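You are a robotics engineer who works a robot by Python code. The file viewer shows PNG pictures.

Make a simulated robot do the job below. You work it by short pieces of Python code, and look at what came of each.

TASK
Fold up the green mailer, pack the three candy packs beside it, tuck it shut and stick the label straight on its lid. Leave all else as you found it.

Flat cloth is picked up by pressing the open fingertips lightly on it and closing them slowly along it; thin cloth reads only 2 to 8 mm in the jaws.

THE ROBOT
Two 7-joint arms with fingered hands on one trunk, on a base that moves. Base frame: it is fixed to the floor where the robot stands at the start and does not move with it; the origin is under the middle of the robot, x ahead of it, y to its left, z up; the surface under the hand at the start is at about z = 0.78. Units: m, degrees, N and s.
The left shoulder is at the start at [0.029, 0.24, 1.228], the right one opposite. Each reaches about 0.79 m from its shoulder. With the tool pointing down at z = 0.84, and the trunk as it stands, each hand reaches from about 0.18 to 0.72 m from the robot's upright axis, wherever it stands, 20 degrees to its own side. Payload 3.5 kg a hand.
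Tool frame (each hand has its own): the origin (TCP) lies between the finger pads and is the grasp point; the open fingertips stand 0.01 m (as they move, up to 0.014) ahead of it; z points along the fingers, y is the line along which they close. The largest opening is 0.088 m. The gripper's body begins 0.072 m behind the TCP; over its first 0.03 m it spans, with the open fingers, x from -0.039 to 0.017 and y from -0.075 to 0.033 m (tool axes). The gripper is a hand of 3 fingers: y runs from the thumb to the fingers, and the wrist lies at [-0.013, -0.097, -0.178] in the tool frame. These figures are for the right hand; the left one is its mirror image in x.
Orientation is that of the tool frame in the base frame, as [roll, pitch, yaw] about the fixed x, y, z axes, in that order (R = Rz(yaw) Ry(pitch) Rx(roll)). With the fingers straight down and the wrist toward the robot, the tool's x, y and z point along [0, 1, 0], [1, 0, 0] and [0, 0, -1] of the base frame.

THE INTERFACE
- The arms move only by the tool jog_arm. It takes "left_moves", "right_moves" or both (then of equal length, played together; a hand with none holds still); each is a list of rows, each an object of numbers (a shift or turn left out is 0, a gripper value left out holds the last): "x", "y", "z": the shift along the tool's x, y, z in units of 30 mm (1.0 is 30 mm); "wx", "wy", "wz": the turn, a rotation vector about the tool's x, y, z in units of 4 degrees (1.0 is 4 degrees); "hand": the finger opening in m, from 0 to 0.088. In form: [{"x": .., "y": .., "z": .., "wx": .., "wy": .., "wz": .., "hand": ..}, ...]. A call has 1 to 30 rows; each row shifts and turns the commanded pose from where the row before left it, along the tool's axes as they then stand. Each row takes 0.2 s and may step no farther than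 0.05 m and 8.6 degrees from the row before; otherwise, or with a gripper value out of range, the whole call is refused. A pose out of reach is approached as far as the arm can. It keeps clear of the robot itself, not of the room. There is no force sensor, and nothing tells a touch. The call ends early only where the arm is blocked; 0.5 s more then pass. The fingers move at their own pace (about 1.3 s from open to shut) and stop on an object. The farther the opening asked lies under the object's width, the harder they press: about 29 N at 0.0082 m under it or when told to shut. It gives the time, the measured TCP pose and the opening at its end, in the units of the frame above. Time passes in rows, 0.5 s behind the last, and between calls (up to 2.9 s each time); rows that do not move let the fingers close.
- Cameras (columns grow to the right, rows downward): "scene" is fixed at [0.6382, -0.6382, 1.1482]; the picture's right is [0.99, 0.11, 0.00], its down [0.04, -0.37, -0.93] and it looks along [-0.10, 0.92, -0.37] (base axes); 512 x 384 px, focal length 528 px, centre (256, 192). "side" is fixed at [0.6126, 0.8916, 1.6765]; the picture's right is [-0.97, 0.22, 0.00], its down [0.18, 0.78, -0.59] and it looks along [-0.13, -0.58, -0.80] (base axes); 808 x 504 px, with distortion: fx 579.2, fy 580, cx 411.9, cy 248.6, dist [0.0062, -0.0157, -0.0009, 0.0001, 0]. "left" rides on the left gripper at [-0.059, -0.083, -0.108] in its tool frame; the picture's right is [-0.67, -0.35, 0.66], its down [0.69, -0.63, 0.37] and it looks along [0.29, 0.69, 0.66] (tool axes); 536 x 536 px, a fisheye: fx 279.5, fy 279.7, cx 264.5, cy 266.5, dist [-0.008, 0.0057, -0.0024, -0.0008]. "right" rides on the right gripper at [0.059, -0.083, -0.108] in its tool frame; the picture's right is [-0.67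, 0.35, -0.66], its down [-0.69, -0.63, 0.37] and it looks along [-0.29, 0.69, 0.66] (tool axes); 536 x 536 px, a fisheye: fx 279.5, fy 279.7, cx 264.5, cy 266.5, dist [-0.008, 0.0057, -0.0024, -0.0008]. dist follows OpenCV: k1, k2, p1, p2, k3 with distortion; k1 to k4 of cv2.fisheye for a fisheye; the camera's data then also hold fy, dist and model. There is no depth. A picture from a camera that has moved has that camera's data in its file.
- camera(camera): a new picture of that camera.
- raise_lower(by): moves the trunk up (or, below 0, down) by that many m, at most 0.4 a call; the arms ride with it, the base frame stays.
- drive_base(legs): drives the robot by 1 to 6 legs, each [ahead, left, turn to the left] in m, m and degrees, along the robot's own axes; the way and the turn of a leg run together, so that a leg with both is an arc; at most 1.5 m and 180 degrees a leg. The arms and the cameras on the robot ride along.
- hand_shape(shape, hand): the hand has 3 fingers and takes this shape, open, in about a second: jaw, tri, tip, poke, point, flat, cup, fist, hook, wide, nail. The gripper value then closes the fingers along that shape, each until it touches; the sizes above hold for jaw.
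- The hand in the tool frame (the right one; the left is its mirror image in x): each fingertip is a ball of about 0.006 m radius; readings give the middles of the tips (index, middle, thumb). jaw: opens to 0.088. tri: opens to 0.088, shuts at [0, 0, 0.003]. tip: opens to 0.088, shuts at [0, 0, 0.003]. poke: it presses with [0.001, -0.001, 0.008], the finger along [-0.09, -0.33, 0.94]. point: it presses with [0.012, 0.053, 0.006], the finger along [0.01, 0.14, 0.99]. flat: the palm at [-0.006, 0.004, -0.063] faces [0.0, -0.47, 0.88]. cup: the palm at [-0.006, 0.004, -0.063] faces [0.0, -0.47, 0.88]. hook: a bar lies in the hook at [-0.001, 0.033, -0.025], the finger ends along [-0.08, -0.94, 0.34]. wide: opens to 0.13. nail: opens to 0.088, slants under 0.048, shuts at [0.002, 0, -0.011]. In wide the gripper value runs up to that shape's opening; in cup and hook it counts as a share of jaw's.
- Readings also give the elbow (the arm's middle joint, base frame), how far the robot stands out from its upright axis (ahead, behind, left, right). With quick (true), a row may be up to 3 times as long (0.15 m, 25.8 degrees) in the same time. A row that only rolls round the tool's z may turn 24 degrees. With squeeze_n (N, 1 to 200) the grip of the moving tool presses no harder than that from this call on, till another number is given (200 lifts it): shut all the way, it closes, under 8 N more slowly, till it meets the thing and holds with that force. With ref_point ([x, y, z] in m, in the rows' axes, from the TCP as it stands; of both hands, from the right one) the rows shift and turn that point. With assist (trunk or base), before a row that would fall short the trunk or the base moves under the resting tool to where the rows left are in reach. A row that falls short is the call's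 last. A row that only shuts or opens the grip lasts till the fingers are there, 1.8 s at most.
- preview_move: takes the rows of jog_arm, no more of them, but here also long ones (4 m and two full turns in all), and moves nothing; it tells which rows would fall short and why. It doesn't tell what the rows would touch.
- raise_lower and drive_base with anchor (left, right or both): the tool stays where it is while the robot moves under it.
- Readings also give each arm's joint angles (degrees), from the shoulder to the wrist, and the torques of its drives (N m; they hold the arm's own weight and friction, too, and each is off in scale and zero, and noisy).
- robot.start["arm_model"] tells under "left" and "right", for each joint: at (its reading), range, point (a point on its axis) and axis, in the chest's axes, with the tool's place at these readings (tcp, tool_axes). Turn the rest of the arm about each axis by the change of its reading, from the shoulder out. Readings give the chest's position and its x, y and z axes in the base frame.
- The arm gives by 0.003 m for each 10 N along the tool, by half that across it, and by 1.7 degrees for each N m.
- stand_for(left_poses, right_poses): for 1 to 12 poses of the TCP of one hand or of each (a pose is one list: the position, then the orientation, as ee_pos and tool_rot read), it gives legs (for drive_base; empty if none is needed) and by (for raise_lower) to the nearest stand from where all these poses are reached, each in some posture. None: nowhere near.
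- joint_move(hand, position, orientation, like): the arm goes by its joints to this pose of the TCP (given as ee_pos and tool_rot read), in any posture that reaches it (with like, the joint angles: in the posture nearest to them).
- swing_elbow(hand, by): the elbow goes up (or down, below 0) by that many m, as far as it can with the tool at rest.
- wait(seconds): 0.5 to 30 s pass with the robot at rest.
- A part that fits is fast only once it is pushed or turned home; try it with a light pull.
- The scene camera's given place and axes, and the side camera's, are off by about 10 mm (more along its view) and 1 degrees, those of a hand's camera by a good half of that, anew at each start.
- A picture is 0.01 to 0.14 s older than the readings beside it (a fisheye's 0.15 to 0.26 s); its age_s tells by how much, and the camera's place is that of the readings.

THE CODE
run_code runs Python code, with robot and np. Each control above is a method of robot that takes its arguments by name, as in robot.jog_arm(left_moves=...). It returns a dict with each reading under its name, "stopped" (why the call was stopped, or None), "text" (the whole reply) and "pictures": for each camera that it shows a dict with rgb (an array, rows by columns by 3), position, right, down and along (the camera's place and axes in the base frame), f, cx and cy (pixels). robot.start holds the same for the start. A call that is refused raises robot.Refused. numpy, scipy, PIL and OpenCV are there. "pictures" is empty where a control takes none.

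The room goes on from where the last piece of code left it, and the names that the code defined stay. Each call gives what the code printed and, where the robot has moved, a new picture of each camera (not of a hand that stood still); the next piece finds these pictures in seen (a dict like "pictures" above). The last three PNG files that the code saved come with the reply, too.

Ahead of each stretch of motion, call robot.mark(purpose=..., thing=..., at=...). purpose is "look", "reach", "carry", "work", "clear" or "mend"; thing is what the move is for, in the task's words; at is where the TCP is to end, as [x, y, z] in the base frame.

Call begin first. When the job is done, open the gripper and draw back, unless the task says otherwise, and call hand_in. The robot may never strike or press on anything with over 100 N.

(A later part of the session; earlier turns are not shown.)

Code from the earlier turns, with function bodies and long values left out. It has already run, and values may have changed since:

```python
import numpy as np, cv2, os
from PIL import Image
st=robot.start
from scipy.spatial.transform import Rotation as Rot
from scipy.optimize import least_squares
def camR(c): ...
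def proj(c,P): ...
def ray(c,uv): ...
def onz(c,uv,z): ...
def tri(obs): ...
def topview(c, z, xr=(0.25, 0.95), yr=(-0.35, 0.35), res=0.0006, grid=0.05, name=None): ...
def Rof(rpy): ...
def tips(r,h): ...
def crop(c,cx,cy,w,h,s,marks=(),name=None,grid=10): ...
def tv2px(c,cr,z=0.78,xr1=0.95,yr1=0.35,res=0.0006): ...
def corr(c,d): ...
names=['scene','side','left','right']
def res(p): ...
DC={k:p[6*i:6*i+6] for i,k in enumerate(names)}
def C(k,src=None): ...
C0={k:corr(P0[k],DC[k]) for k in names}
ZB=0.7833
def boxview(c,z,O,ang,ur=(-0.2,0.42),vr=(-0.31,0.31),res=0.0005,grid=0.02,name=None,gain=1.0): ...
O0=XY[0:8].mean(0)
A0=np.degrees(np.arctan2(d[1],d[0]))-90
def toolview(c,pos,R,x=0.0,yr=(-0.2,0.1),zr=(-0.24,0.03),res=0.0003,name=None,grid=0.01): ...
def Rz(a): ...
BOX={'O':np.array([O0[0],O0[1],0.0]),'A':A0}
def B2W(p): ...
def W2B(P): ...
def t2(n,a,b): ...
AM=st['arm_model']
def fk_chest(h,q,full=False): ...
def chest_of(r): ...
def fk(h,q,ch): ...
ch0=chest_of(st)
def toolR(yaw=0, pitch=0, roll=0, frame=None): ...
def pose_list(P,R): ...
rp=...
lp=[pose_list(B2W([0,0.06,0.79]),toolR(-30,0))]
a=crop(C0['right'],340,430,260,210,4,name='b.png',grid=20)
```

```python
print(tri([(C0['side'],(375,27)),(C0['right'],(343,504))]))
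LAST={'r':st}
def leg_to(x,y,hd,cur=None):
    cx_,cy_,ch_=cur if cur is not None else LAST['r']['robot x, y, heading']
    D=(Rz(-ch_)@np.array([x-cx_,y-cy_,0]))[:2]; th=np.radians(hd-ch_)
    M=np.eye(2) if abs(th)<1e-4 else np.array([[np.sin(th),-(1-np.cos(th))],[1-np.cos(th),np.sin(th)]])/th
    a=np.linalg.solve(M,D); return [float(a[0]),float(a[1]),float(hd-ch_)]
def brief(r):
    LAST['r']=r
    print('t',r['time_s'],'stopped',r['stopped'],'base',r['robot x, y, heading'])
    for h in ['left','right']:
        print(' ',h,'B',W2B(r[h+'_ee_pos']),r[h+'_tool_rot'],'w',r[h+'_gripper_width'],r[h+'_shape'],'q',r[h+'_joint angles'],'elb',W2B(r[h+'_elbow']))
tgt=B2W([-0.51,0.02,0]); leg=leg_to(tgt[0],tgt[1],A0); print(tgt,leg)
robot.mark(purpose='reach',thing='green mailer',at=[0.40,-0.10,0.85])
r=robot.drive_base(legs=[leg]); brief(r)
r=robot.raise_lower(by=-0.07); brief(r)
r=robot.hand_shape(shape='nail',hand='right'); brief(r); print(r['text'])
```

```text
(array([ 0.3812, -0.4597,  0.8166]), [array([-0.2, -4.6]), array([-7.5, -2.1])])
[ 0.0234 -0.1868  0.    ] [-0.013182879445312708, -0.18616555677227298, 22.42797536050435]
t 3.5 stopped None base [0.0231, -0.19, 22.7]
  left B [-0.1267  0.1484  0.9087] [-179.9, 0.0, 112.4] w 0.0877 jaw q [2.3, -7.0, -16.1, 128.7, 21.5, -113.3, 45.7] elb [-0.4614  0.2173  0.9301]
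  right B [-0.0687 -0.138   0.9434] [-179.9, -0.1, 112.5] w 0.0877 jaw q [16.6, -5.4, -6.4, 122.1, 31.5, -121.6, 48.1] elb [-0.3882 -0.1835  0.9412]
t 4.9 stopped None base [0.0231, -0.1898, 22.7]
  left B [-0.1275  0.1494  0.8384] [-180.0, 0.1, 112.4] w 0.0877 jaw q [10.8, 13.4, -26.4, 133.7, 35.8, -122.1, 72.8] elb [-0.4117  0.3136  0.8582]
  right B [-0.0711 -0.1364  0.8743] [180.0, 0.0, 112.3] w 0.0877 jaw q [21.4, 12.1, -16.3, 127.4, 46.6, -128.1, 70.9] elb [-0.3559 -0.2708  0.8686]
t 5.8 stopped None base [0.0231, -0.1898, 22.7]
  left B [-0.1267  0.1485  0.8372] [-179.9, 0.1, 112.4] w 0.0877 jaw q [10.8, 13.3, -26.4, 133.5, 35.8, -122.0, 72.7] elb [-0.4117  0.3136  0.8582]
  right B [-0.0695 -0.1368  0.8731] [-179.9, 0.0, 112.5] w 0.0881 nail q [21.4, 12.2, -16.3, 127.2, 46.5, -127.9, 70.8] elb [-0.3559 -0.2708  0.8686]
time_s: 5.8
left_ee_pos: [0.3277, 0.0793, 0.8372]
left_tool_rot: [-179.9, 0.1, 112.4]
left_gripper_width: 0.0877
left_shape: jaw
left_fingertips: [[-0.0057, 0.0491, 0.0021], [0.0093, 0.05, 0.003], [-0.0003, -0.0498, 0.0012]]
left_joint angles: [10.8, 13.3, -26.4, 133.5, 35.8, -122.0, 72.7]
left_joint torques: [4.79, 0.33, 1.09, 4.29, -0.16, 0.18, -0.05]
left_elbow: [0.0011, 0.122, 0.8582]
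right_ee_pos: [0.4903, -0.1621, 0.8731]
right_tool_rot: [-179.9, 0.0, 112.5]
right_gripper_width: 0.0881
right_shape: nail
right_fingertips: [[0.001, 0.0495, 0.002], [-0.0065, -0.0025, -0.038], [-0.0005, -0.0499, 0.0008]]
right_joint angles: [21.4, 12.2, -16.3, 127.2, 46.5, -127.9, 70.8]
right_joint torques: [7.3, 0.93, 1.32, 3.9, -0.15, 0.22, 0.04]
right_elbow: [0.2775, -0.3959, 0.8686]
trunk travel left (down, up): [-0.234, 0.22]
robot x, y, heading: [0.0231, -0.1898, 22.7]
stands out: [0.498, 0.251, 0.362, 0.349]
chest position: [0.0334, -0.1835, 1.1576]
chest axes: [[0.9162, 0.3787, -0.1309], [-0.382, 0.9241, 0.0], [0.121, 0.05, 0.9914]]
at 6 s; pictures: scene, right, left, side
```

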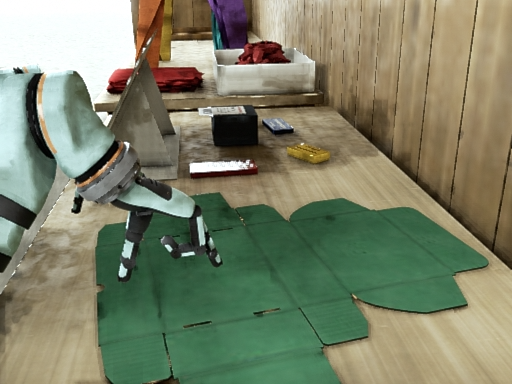

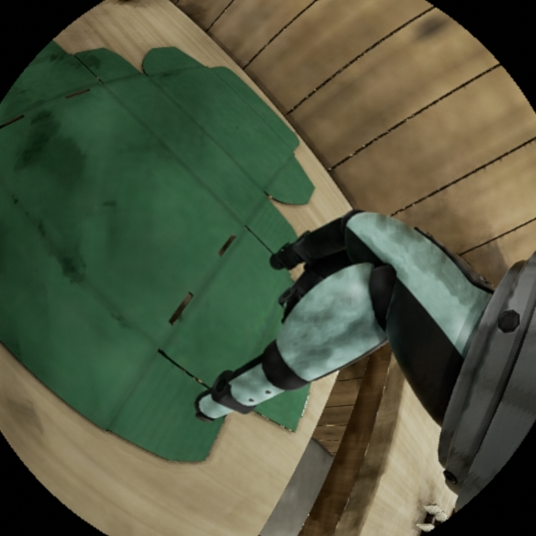

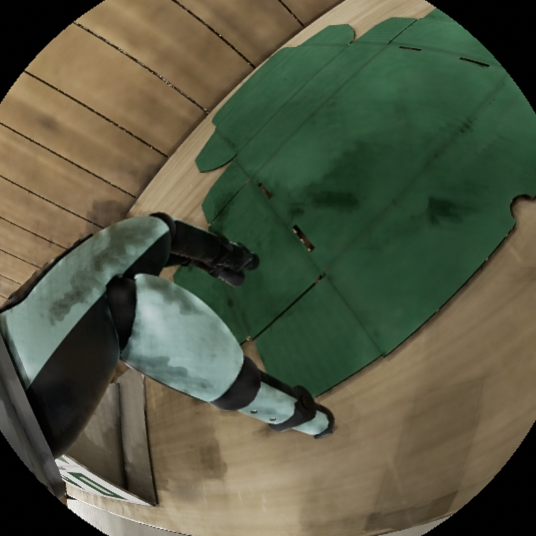

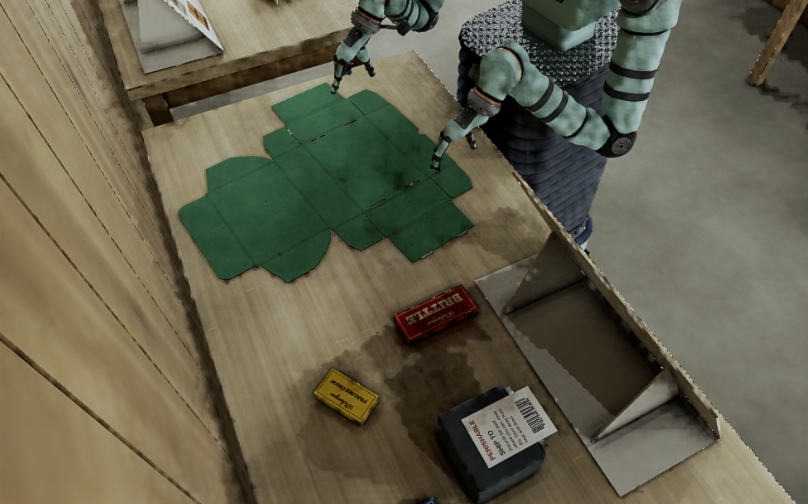

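```python
def CC(k): return corr(seen[k],DC[k])
r=LAST['r']; T=np.vstack([tips(r,'left'),tips(r,'right')])
crop(CC('scene'),170,245,130,100,9,T,'a.png')
a=crop(CC('right'),245,340,130,200,5,tips(r,'right')); Image.fromarray(np.clip(a*1.6,0,255).astype(np.uint8)).save('b.png')
a=boxview(CC('right'),ZB,O0,A0,ur=(-0.2,0.2),vr=(-0.3,0.3),res=0.0006,gain=1.4); b=boxview(CC('left'),ZB,O0,A0,ur=(-0.2,0.2),vr=(-0.3,0.3),res=0.0006,gain=1.4)
Image.fromarray(np.vstack([a,b])).save('c.png')
```

```text
at 6 s; pictures: a.png, b.png, c.png
```

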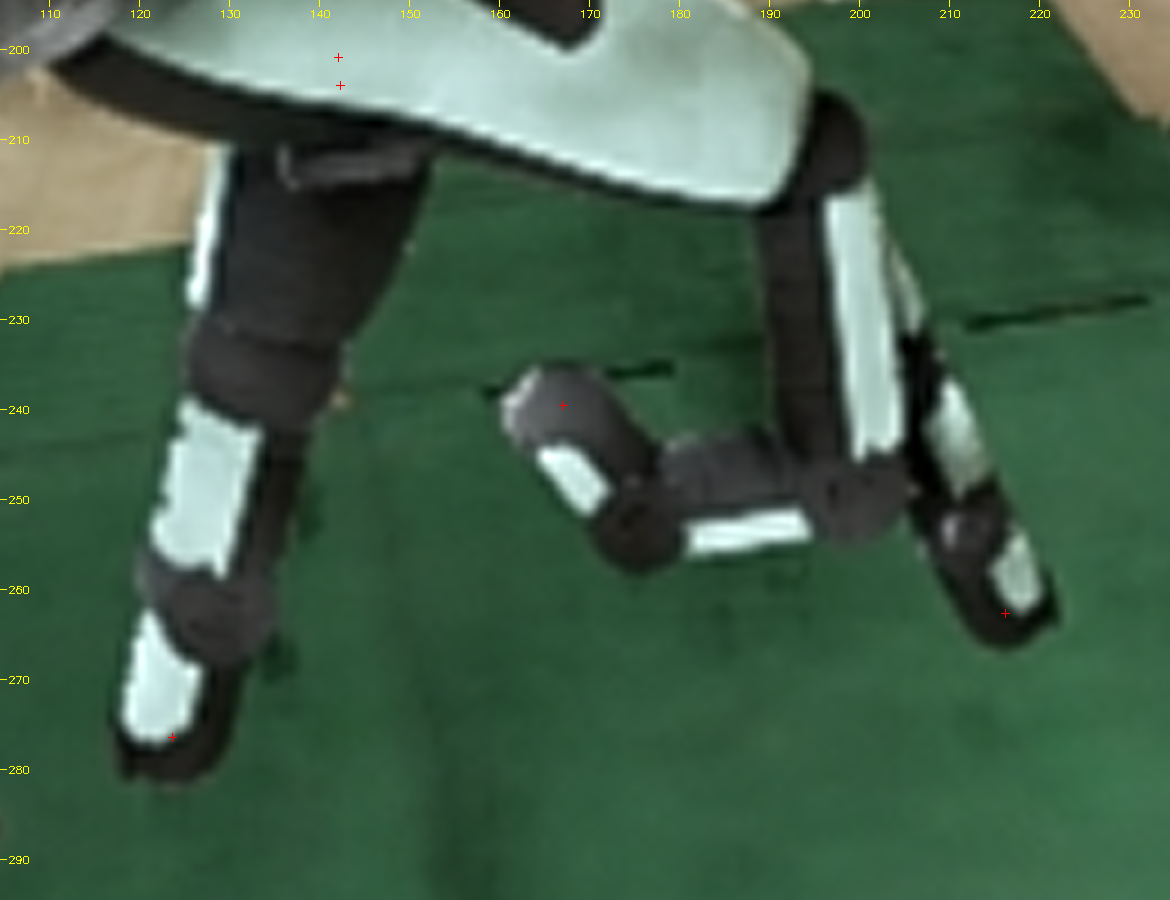

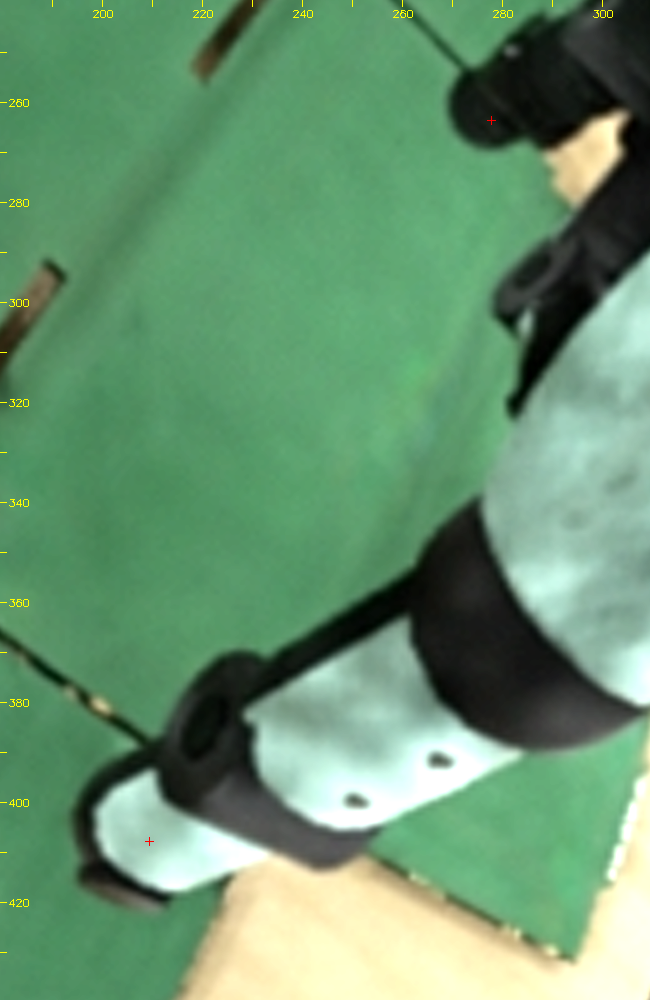

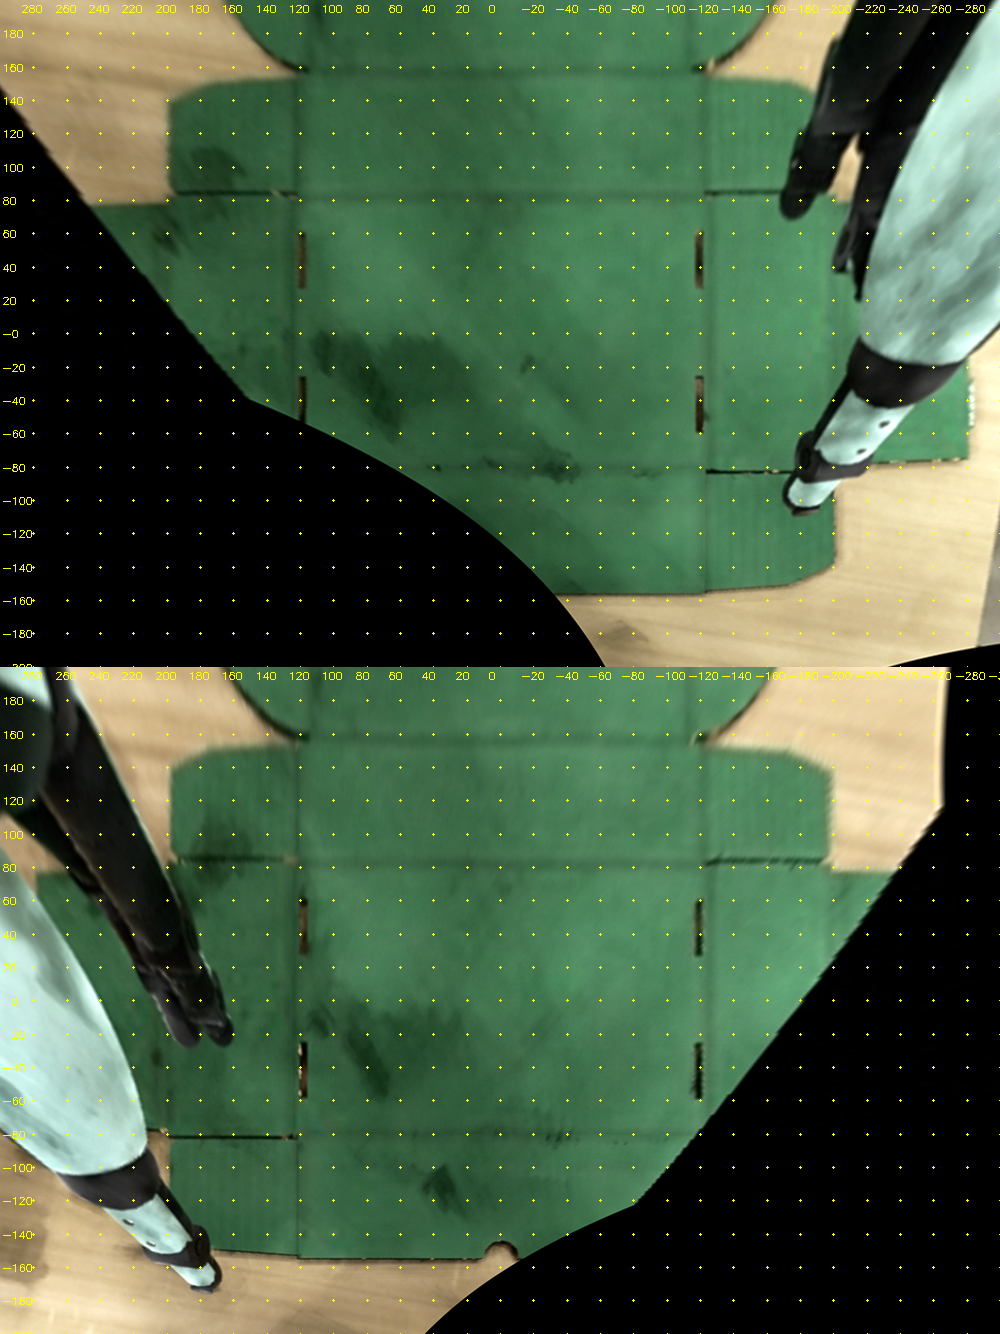

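```python
from scipy.spatial.transform import Slerp
CMD={}
def sync(h=None,r=None):
    r=r or LAST['r']
    for k in ([h] if h else ['left','right']):
        CMD[k]=[np.array(r[k+'_ee_pos'],float),Rof(r[k+'_tool_rot']),CMD[k][2] if k in CMD else 0.088]
sync()
def ease(n,mode):
    t=np.arange(1,n+1)/n
    if mode=='lin' or n<3: return t
    if mode=='io': return 0.5*t+0.5*(0.5-0.5*np.cos(np.pi*t))
    if mode=='out': return 0.4*t+0.6*np.sin(t*np.pi/2)
    if mode=='in': return 0.4*t+0.6*(1-np.cos(t*np.pi/2))
def seg(a,b,n=None,mode='lin',v=0.025,w=6.0):
    P0_,R0_,w0=a; P1,R1,w1=b
    if w1 is None: w1=w0
    rv=Rot.from_matrix(R0_.T@R1).as_rotvec()
    if n is None: n=int(max(1,np.ceil(np.linalg.norm(P1-P0_)/v),np.ceil(np.degrees(np.linalg.norm(rv))/w)))
    return [[P0_+(P1-P0_)*t,R0_@Rot.from_rotvec(rv*t).as_matrix(),w0+(w1-w0)*t] for t in ease(n,mode)]
def chain(h,wps,start=None):
    out=[]; cur=start or CMD[h]
    for wp in wps:
        P,R,w=wp[:3]; kw=wp[3] if len(wp)>3 else {}
        s=seg(cur,[np.array(P,float),R,w],**kw); out+=s; cur=s[-1]
    return out
def smooth(h,path,k=1,start=None):
    # round the corners of a path, ends fixed
    p=[start or CMD[h]]+path
    for it in range(k):
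        q=[p[0]]
        for i in range(1,len(p)-1):
            P=0.25*p[i-1][0]+0.5*p[i][0]+0.25*p[i+1][0]
            R=Rot.from_matrix([p[i-1][1],p[i][1],p[i+1][1]]).mean([1,2,1]).as_matrix()
            q.append([P,R,p[i][2]])
        p=q+[p[-1]]
    return p[1:]
def rows_of(start,path):
    rows=[]; P,R,w=start
    for P1,R1,w1 in path:
        s=R.T@(P1-P)/0.03; rv=np.degrees(Rot.from_matrix(R.T@R1).as_rotvec())/4
        row=dict(x=s[0],y=s[1],z=s[2],wx=rv[0],wy=rv[1],wz=rv[2])
        if abs(w1-w)>1e-6: row['hand']=max(0.0,w1)
        rows.append({k:round(float(v),5) for k,v in row.items()}); P,R,w=P1,R1,w1
    return rows
def hold(h,n,at=None): return [list(at or CMD[h]) for i in range(n)]
def play(left=None,right=None,preview=False,quiet=False,**kw):
    paths={h:list(p) for h,p in (('left',left),('right',right)) if p}
    n=max(len(p) for p in paths.values())
    for h in paths: paths[h]+=[paths[h][-1]]*(n-len(paths[h]))
    if preview:
        step=int(np.ceil(n/30)); idx=list(range(n-1,-1,-step))[::-1]
        r=robot.preview_move(**{h+'_moves':rows_of(CMD[h],[p[i] for i in idx]) for h,p in paths.items()}); print(n,'rows;',r['text']); return r
    for h,p in paths.items():
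        for row in rows_of(CMD[h],p):
            assert np.hypot(np.hypot(row['x'],row['y']),row['z'])*0.03<0.0499 and np.linalg.norm([row['wx'],row['wy'],row['wz']])*4<8.55,(h,row)
    nch=int(np.ceil(n/30)); b=[int(round(i*n/nch)) for i in range(nch+1)]
    for i in range(nch):
        args={h+'_moves':rows_of(CMD[h],p[b[i]:b[i+1]]) for h,p in paths.items()}
        r=robot.jog_arm(**args,**kw); LAST['r']=r
        for h,p in paths.items(): CMD[h]=list(p[b[i+1]-1])
        if r['stopped']: print('STOPPED',r['stopped']); break
    if not quiet:
        brief(r)
        for h in paths:
            print('  err',h,np.round((W2B(r[h+'_ee_pos'])-W2B(CMD[h][0]))*1000,1),np.round(np.degrees(Rot.from_matrix(CMD[h][1].T@Rof(r[h+'_tool_rot'])).as_rotvec()),1),'tipsB',np.round(W2B(tips(r,h)),4).tolist())
    return r
def mark(purpose,thing,P): robot.mark(purpose=purpose,thing=thing,at=[round(float(x),4) for x in P])
Lp=smooth('left',chain('left',[(B2W([-0.01,0.095,0.825]),toolR(-80,1),0.088,dict(n=12)),(B2W([0,0.09,0.797]),toolR(-90,1),None,dict(n=3)),(B2W([0,0.09,0.7885]),toolR(-90,1),None,dict(n=3))]))
Rp=smooth('right',chain('right',[(B2W([-0.165,-0.07,0.825]),toolR(0,15),0.036,dict(n=12,mode='io')),(B2W([-0.165,-0.07,0.805]),toolR(0,15),0.036,dict(n=4,mode='out'))]))
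r=play(Lp,Rp,preview=True); print(r.keys())
```

```text
18 rows; every row is in reach
left fingertips at the last pose, as now bent (base frame): [[0.48, 0.027, 0.789], [0.493, 0.032, 0.788], [0.446, 0.12, 0.789]]
right fingertips at the last pose, as now bent (base frame): [[0.42, -0.118, 0.817], [0.367, -0.149, 0.842], [0.331, -0.156, 0.793]]
dict_keys(['stopped', 'text', 'every row is in reach', 'left fingertips at the last pose, as now bent (base frame)', 'right fingertips at the last pose, as now bent (base frame)', 'pictures'])
at 6 s; pictures: scene, side
```

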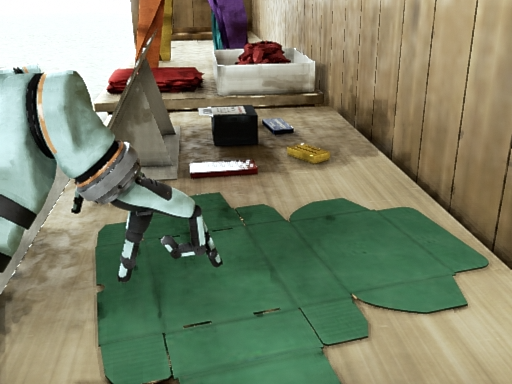

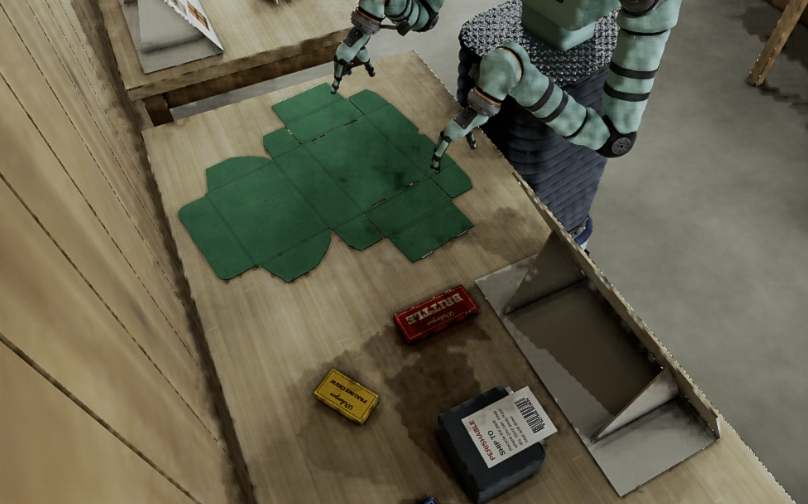

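```python
mark('reach','green mailer front wall',Rp[-1][0])
r=play(Lp,Rp); print(r['right_fingertips'],r['left_fingertips'],r['left_joint torques'])
```

```text
t 10.6 stopped None base [0.0231, -0.1898, 22.7]
  left B [-0.0008  0.091   0.7919] [178.8, -0.1, 22.8] w 0.0878 jaw q [45.1, 23.4, -28.4, 76.1, 97.4, -92.6, -30.7] elb [-0.2393  0.334   0.9504]
  right B [-0.1659 -0.0699  0.8059] [165.3, 0.0, 112.8] w 0.035 nail q [6.0, 22.6, -50.7, 132.9, 1.6, -100.9, 84.6] elb [-0.4456 -0.3168  0.8644]
  err left [-0.8  1.   3.4] [-0.2  0.1 -0.2] tipsB [[-0.0063, 0.0418, 0.7908], [0.0086, 0.0424, 0.7898], [-0.0012, 0.1407, 0.7897]]
  err right [-0.9  0.1  0.9] [ 0.3  0.  -0.2] tipsB [[-0.1448, -0.0686, 0.8214], [-0.178, -0.0781, 0.8436], [-0.1921, -0.0683, 0.8105]]
[[0.0012, 0.0243, -0.0096], [-0.0082, -0.0022, -0.0396], [0.0017, -0.0242, -0.0111]] [[-0.0057, 0.0491, 0.0021], [0.0092, 0.0485, 0.0031], [-0.0003, -0.0498, 0.0012]] [8.83, 2.89, 1.57, 2.96, -0.12, -0.16, -0.08]
at 11 s; pictures: scene, right, left, side
```

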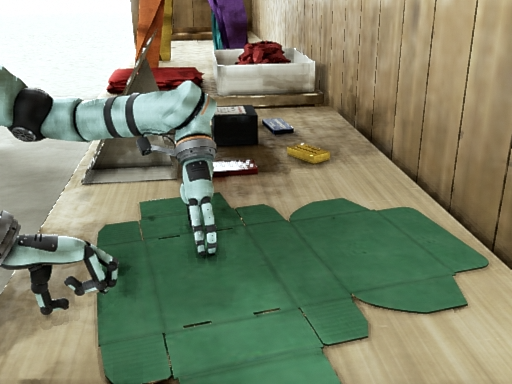

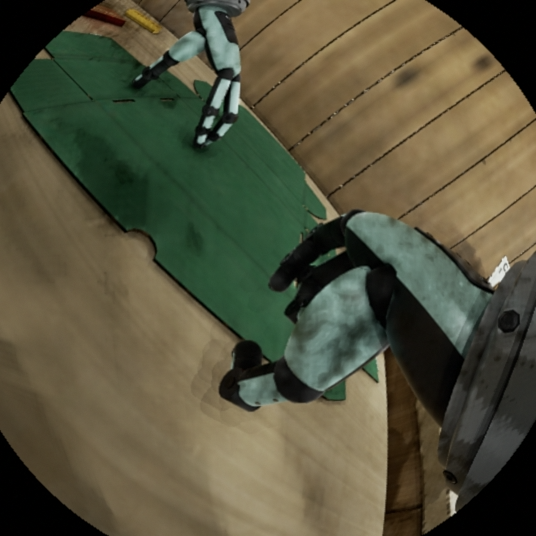

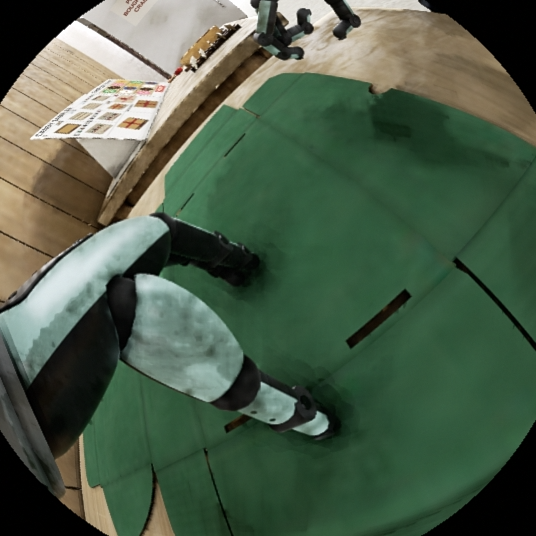

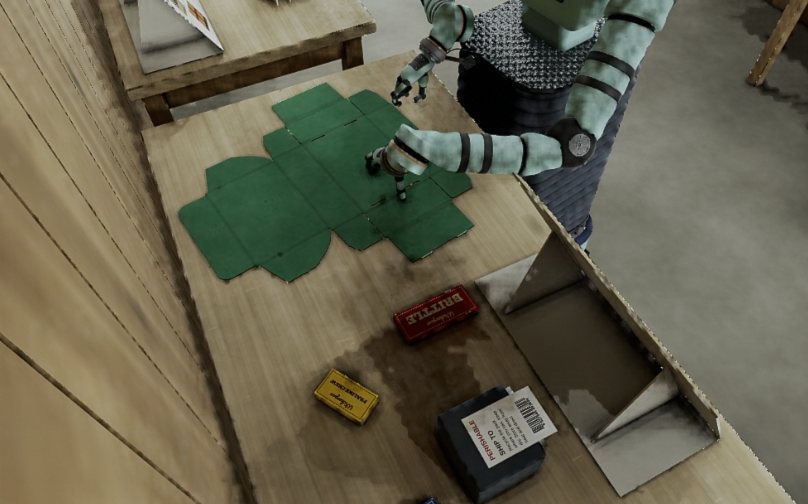

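```python
r=LAST['r']
def gam(a,g=0.6): return (255*(a/255.)**g).astype(np.uint8)
a=toolview(CC('scene'),r['right_ee_pos'],Rof(r['right_tool_rot']),x=0.0017,yr=(-0.07,0.06),zr=(-0.075,0.015),res=0.00015,grid=0.005)
b=toolview(CC('left'),r['right_ee_pos'],Rof(r['right_tool_rot']),x=0.0017,yr=(-0.07,0.06),zr=(-0.075,0.015),res=0.00015,grid=0.005)
Image.fromarray(gam(np.vstack([a,b]),0.7)).save('a.png')
Image.fromarray(gam(crop(CC('right'),255,370,100,100,7,tips(r,'right')))).save('b.png')
```

```text
at 11 s; pictures: a.png, b.png
```

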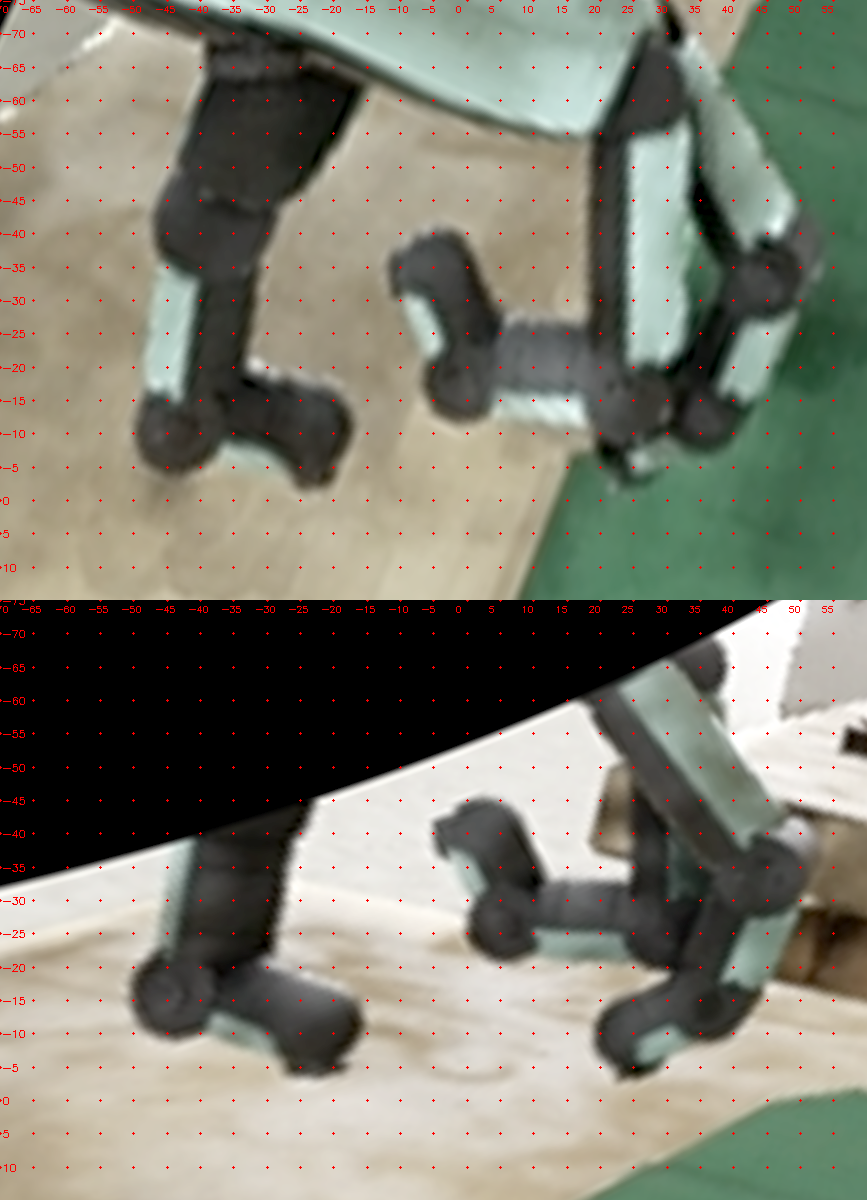

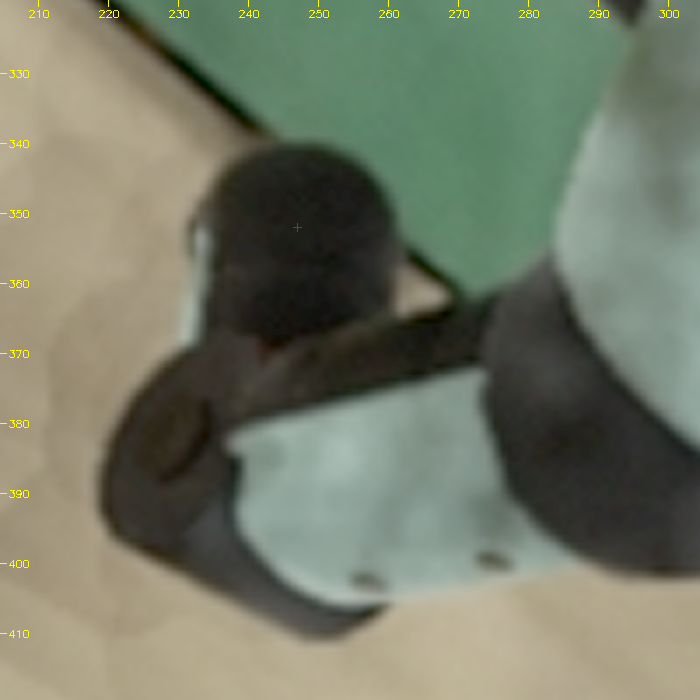

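```python
def tcp_for(ptB,R,off): return B2W(ptB)-R@np.array(off)
R=toolR(0,6); off=[0.0015,-0.0297,-0.0095]
Rp=chain('right',[(tcp_for([-0.170,-0.06,0.792],R,off),R,0.046,dict(n=5,mode='out'))])
mark('reach','green mailer front wall',Rp[-1][0])
r=play(right=Rp); print(r['right_fingertips'])
def sideview(c,h='right',yr=(-0.06,0.05),zr=(-0.04,0.012),res=0.00012):
    r=LAST['r']; return gam(toolview(c,r[h+'_ee_pos'],Rof(r[h+'_tool_rot']),x=r[h+'_fingertips'][2][0],yr=yr,zr=zr,res=res,grid=0.005),0.7)
def grab(*ks):
    out={}
    for k in ks:
        p=robot.camera(camera=k); out[k]=corr(p['pictures'][k],DC[k])
    return out
g=grab('left','scene')
Image.fromarray(np.vstack([sideview(g['left']),sideview(g['scene'])])).save('a.png')
```

```text
t 12.1 stopped None base [0.0231, -0.1898, 22.7]
  left B [-0.0008  0.0912  0.7914] [178.8, -0.1, 22.8] w 0.0872 jaw q [45.1, 23.4, -28.4, 76.1, 97.4, -92.6, -30.7] elb [-0.2393  0.334   0.9504]
  right B [-0.142  -0.0602  0.7877] [173.8, 0.0, 112.6] w 0.0451 nail q [9.9, 16.8, -43.8, 125.9, 14.0, -104.6, 80.0] elb [-0.4213 -0.2875  0.8594]
  err right [-2.5  1.3  2. ] [-0.2 -0.   0. ] tipsB [[-0.1155, -0.0597, 0.8009], [-0.1485, -0.0684, 0.8268], [-0.1729, -0.0606, 0.7954]]
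[[0.0006, 0.0278, -0.0103], [-0.0082, -0.0022, -0.0396], [-0.0004, -0.0299, -0.011]]
at 12 s; pictures: scene, right, side, a.png
```

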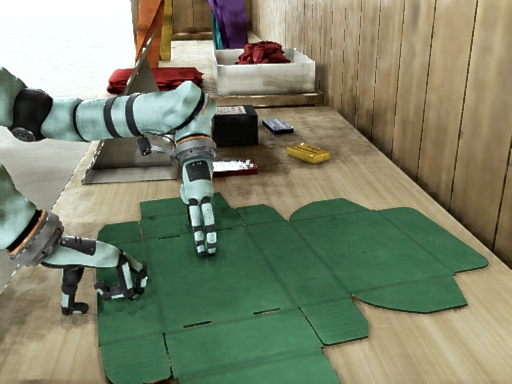

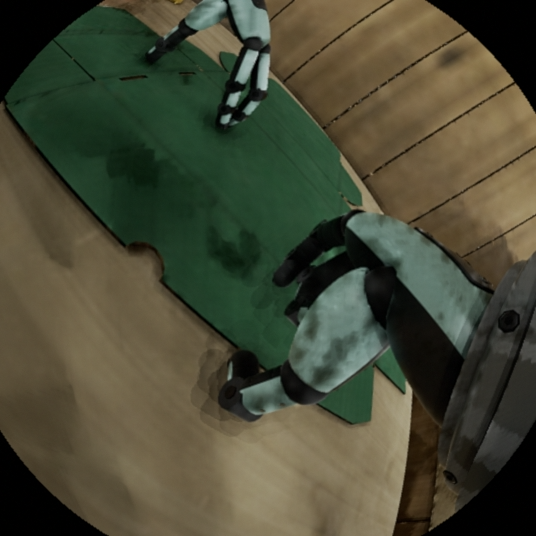

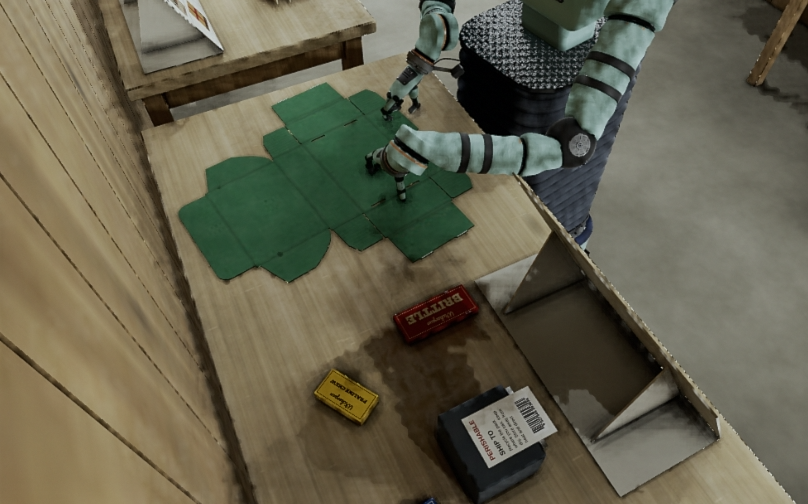

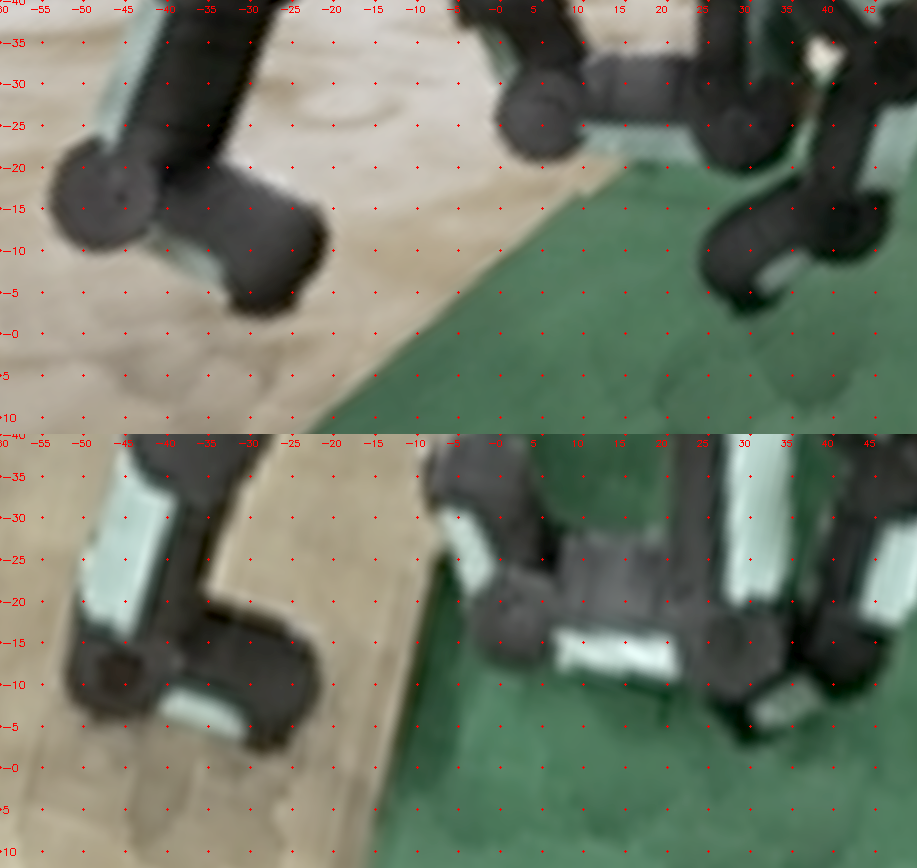

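```python
p=robot.camera(camera='scene'); print([k for k in p if k!='pictures'])
def dB(v): return Rz(BOX['A'])@np.array(v,float)
P,R,w=CMD['right']
Rp=chain('right',[(P+dB([0.003,0,-0.0085]),R,None,dict(n=3)),(P+dB([0.003,0,-0.0085]),R,None,dict(n=1)),(P+dB([0.020,0,-0.0085]),R,None,dict(n=5))])
mark('work','green mailer front wall',Rp[-1][0])
r=play(right=Rp); print(r['right_fingertips'],r['right_joint torques'])
g=grab('left')
Image.fromarray(np.vstack([sideview(g['left']),sideview(corr(r['pictures']['scene'],DC['scene']))])).save('a.png')
```

```text
['stopped', 'text', 'taken']
t 14.5 stopped None base [0.0231, -0.1899, 22.7]
  left B [-0.0009  0.0905  0.7914] [179.0, -0.1, 22.9] w 0.088 jaw q [45.2, 23.4, -28.5, 76.0, 97.3, -92.6, -30.5] elb [-0.2376  0.3302  0.9517]
  right B [-0.1217 -0.061   0.7795] [174.0, 0.0, 112.7] w 0.0464 nail q [12.8, 17.3, -42.6, 121.9, 15.6, -102.0, 79.8] elb [-0.4064 -0.2845  0.8615]
  err right [-2.2  0.5  2.3] [-0.   0.  -0.1] tipsB [[-0.0951, -0.0604, 0.7926], [-0.128, -0.0692, 0.8187], [-0.1525, -0.0615, 0.7873]]
[[0.0006, 0.0278, -0.0103], [-0.0082, -0.0022, -0.0396], [-0.0004, -0.0299, -0.011]] [5.25, 0.39, 1.87, 3.0, -0.34, 0.23, 0.04]
Traceback (most recent call last):
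  File "code17", line 9, in <module>
    Image.fromarray(np.vstack([sideview(g['left']),sideview(corr(r['pictures']['scene'],DC['scene']))])).save('a.png')
                                                                 ~~~~~~~~~~~~~^^^^^^^^^
KeyError: 'scene'
at 15 s; pictures: scene, right, left, side
```

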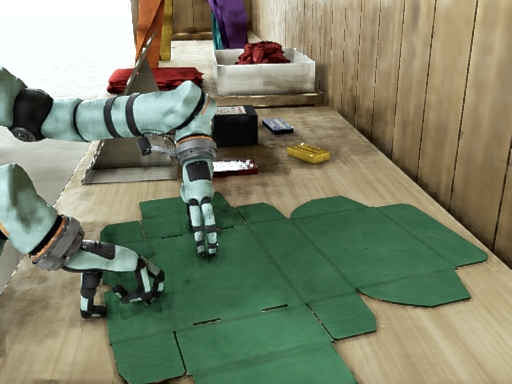

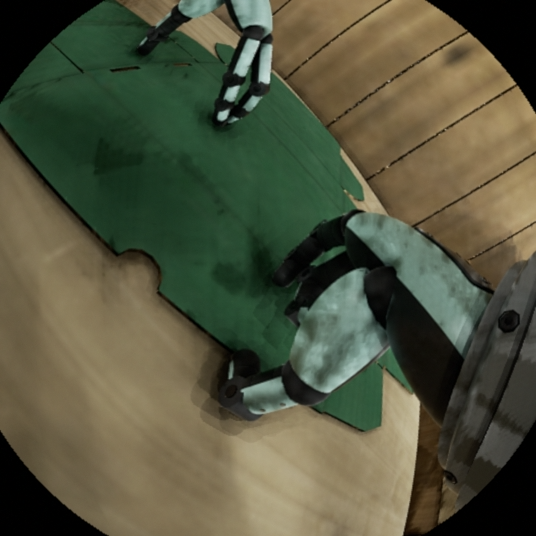

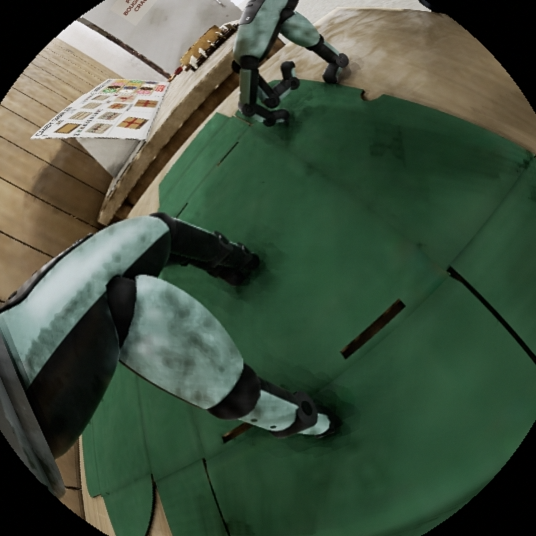

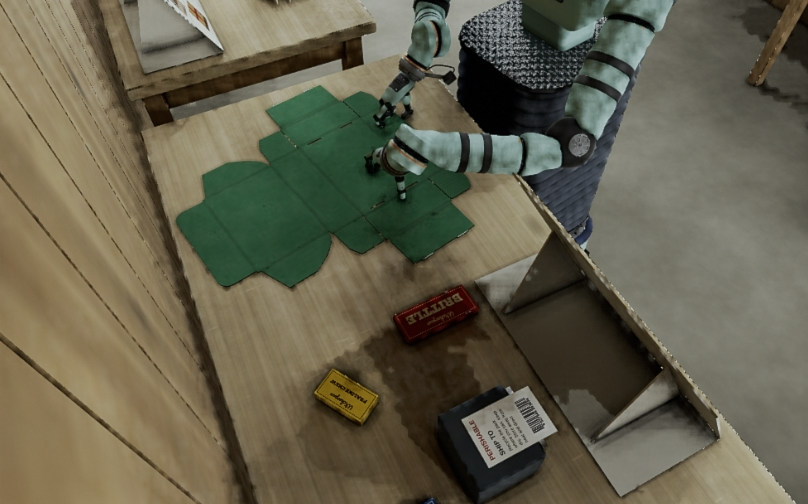

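```python
g={k:CC(k) for k in names}
Image.fromarray(np.vstack([sideview(g['left']),sideview(g['scene'])])).save('a.png')
def green(im):
    f=im.astype(np.float32)+8; return (f[...,1]-f[...,0])/(f[...,1]+f[...,0])
def fit_blank(cams,region,O,A,ref=C0,z=ZB):
    # align greenness of rectified pictures with the start pictures; region: list of (u0,u1,v0,v1)
    pts=np.vstack([np.stack(np.meshgrid(np.arange(a,b,0.001),np.arange(c,d,0.001)),-1).reshape(-1,2) for a,b,c,d in region])
    def samp(c,G,O,A):
        P=np.c_[pts@Rz(A)[:2,:2].T+O[:2],np.full(len(pts),z)]; uv=proj(c,P)
        from scipy.ndimage import map_coordinates
        return map_coordinates(G,[uv[:,1],uv[:,0]],order=1,mode='nearest')
    x=np.r_[O[:2],A]
    for sg in (4,2,0.8):
        refs=[samp(ref[k],cv2.GaussianBlur(green(ref[k]['rgb']),(0,0),sg),O0,A0) for k in cams]
        Gs=[cv2.GaussianBlur(green(c['rgb']),(0,0),sg) for c in cams.values()]
        f=lambda x: np.concatenate([samp(c,G,x[:2],x[2])-rf for c,G,rf in zip(cams.values(),Gs,refs)])
        x=least_squares(f,x,x_scale=[.001,.001,.3],loss='cauchy',f_scale=0.05,diff_step=None).x
    return x
for k in ['side','scene']:
    x=fit_blank({k:g[k]},[(0.1,0.41,-0.22,0.22)],BOX['O'],BOX['A']); print(k,x,W2B([x[0],x[1],0]))
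print(LAST['r']['left_joint torques'])
a=gam(crop(g['right'],255,370,120,100,6,tips(LAST['r'],'right'))); Image.fromarray(a).save('b.png')
```

```text
side [ 0.5084 -0.0035 24.413 ] [0.0082 0.0026 0.    ]
scene [ 0.5084 -0.0035 24.4488] [0.0082 0.0026 0.    ]
[9.84, 3.48, 2.24, 3.46, 0.07, -0.2, -0.02]
at 15 s; pictures: a.png, b.png
```

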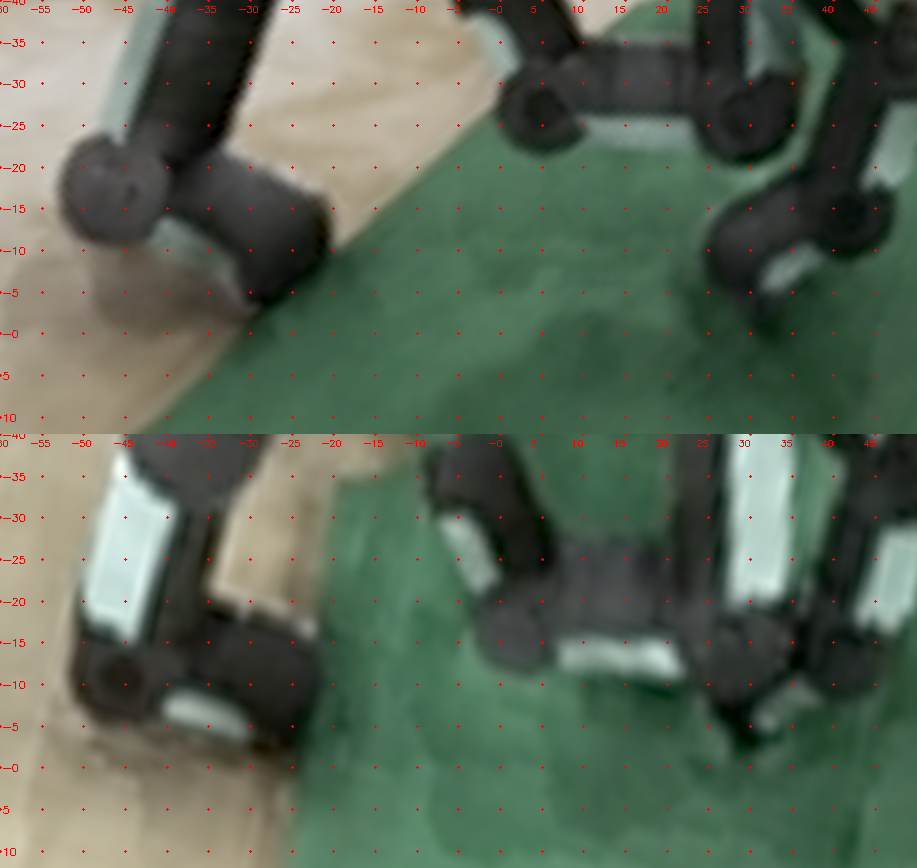

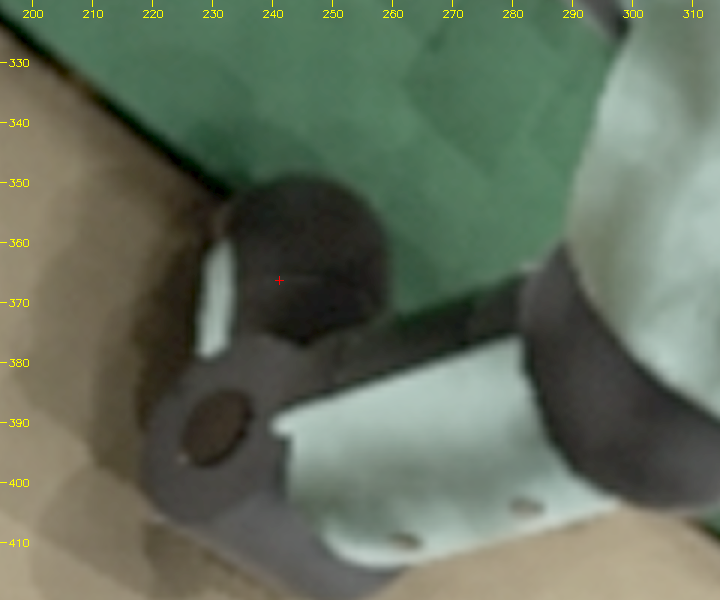

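```python
BOX['O']=np.array([0.5084,-0.0035,0]); BOX['A']=24.43
P,R,w=CMD['left']
Lp=chain('left',[(P+np.array([0,0,-0.0045]),R,None,dict(n=3))])
mark('work','green mailer',Lp[-1][0])
r=play(left=Lp); print(r['left_fingertips'],r['left_joint torques'])
```

```text
t 17.1 stopped None base [0.0231, -0.1898, 22.7]
  left B [-0.005   0.0885  0.7907] [178.3, -0.2, 22.9] w 0.0814 jaw q [45.0, 23.3, -28.2, 75.8, 97.4, -92.1, -31.3] elb [-0.2351  0.3331  0.9489]
  right B [-0.1314 -0.0597  0.7791] [174.0, 0.1, 112.7] w 0.045 nail q [12.9, 17.4, -42.7, 121.7, 15.5, -101.8, 79.9] elb [-0.4246 -0.2791  0.8628]
  err left [0.4 0.9 6.7] [-0.7  0.2 -0.3] tipsB [[-0.0121, 0.0395, 0.79], [0.0026, 0.0379, 0.7891], [-0.0039, 0.1388, 0.7881]]
[[-0.0057, 0.0491, 0.0021], [0.009, 0.0503, 0.0031], [-0.0002, -0.0504, 0.0011]] [6.02, 3.06, -0.43, 0.53, -1.03, -1.16, -0.12]
at 17 s; pictures: scene, side
```

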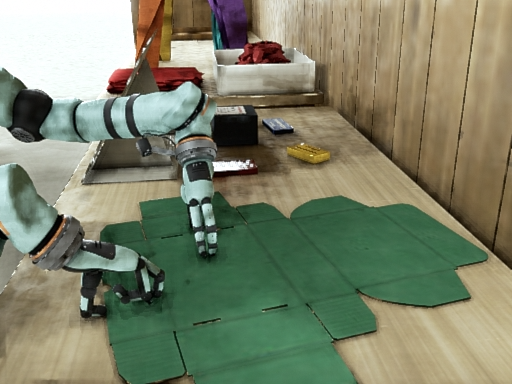

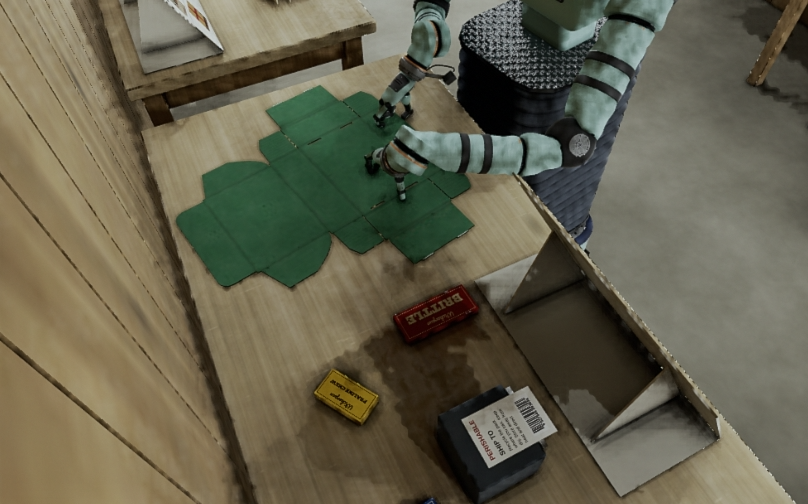

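```python
def force(h,r,tau0):
    pos,Rt,pts,axs=fk(h,r[h+'_joint angles'],chest_of(r))
    J=np.array([np.cross(axs[i],pos-pts[i]) for i in range(7)])
    wt=np.array([1/.5,1/.4,1/.4,1/.3,1/.1,1/.1,1/.05])
    F=np.linalg.lstsq(J*wt[:,None],-(np.array(r[h+'_joint torques'])-np.array(tau0))*wt,rcond=None)[0]
    return F@Rz(BOX['A'])
print('left F',force('left',LAST['r'],[9.3,3.2,1.9,3.2,-0.03,-0.18,-0.05]))
tauR0=LAST['r']['right_joint torques']; print(tauR0)
P,R,w=CMD['right']; nail=np.array([0,-0.026,-0.003]); N0=P+R@nail
R1=toolR(0,9.5)
Rp=chain('right',[(N0+dB([0,0,-0.0012])-R1@nail,R1,None,dict(n=2)),(N0+dB([0.003,0,-0.0012])-R1@nail,R1,None,dict(n=3))])
mark('work','green mailer front wall',Rp[-1][0])
r=play(right=Rp); print(r['right_fingertips'],r['right_joint torques'],force('right',r,tauR0))
g=grab('left','scene','side')
x=fit_blank({k:g[k] for k in ['side','scene']},[(0.1,0.41,-0.22,0.22)],BOX['O'],BOX['A']); print(x,W2B([x[0],x[1],0]))
Image.fromarray(np.vstack([sideview(g['left']),sideview(g['scene'])])).save('a.png')
```

```text
left F [ 0.2182 -0.6174  9.5485]
[4.1, -0.75, 0.94, 4.07, -0.08, 0.19, 0.1]
t 19.4 stopped None base [0.023, -0.1899, 22.7]
  left B [-0.0053  0.0887  0.7912] [178.7, -0.3, 22.8] w 0.0798 jaw q [45.2, 23.2, -28.3, 75.5, 97.4, -92.3, -31.3] elb [-0.2372  0.3342  0.9478]
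  right B [-0.13   -0.0587  0.7817] [170.7, 0.3, 114.5] w 0.0463 nail q [13.2, 19.6, -44.6, 122.1, 12.2, -97.8, 79.6] elb [-0.4243 -0.2918  0.8672]
  err right [-3.3  0.5  4.1] [ 0.2 -0.3 -0.1] tipsB [[-0.1042, -0.058, 0.7964], [-0.1386, -0.0667, 0.8205], [-0.163, -0.0588, 0.788]]
[[0.0006, 0.0278, -0.0103], [-0.0082, -0.0022, -0.0396], [-0.0001, -0.0315, -0.0115]] [4.89, 0.19, 2.15, 2.89, -0.28, 0.13, 0.02] [-4.0655  0.4529  3.1113]
[ 0.5084 -0.0035 24.434 ] [ 0. -0.  0.]
at 21 s; pictures: scene, right, side, a.png
```

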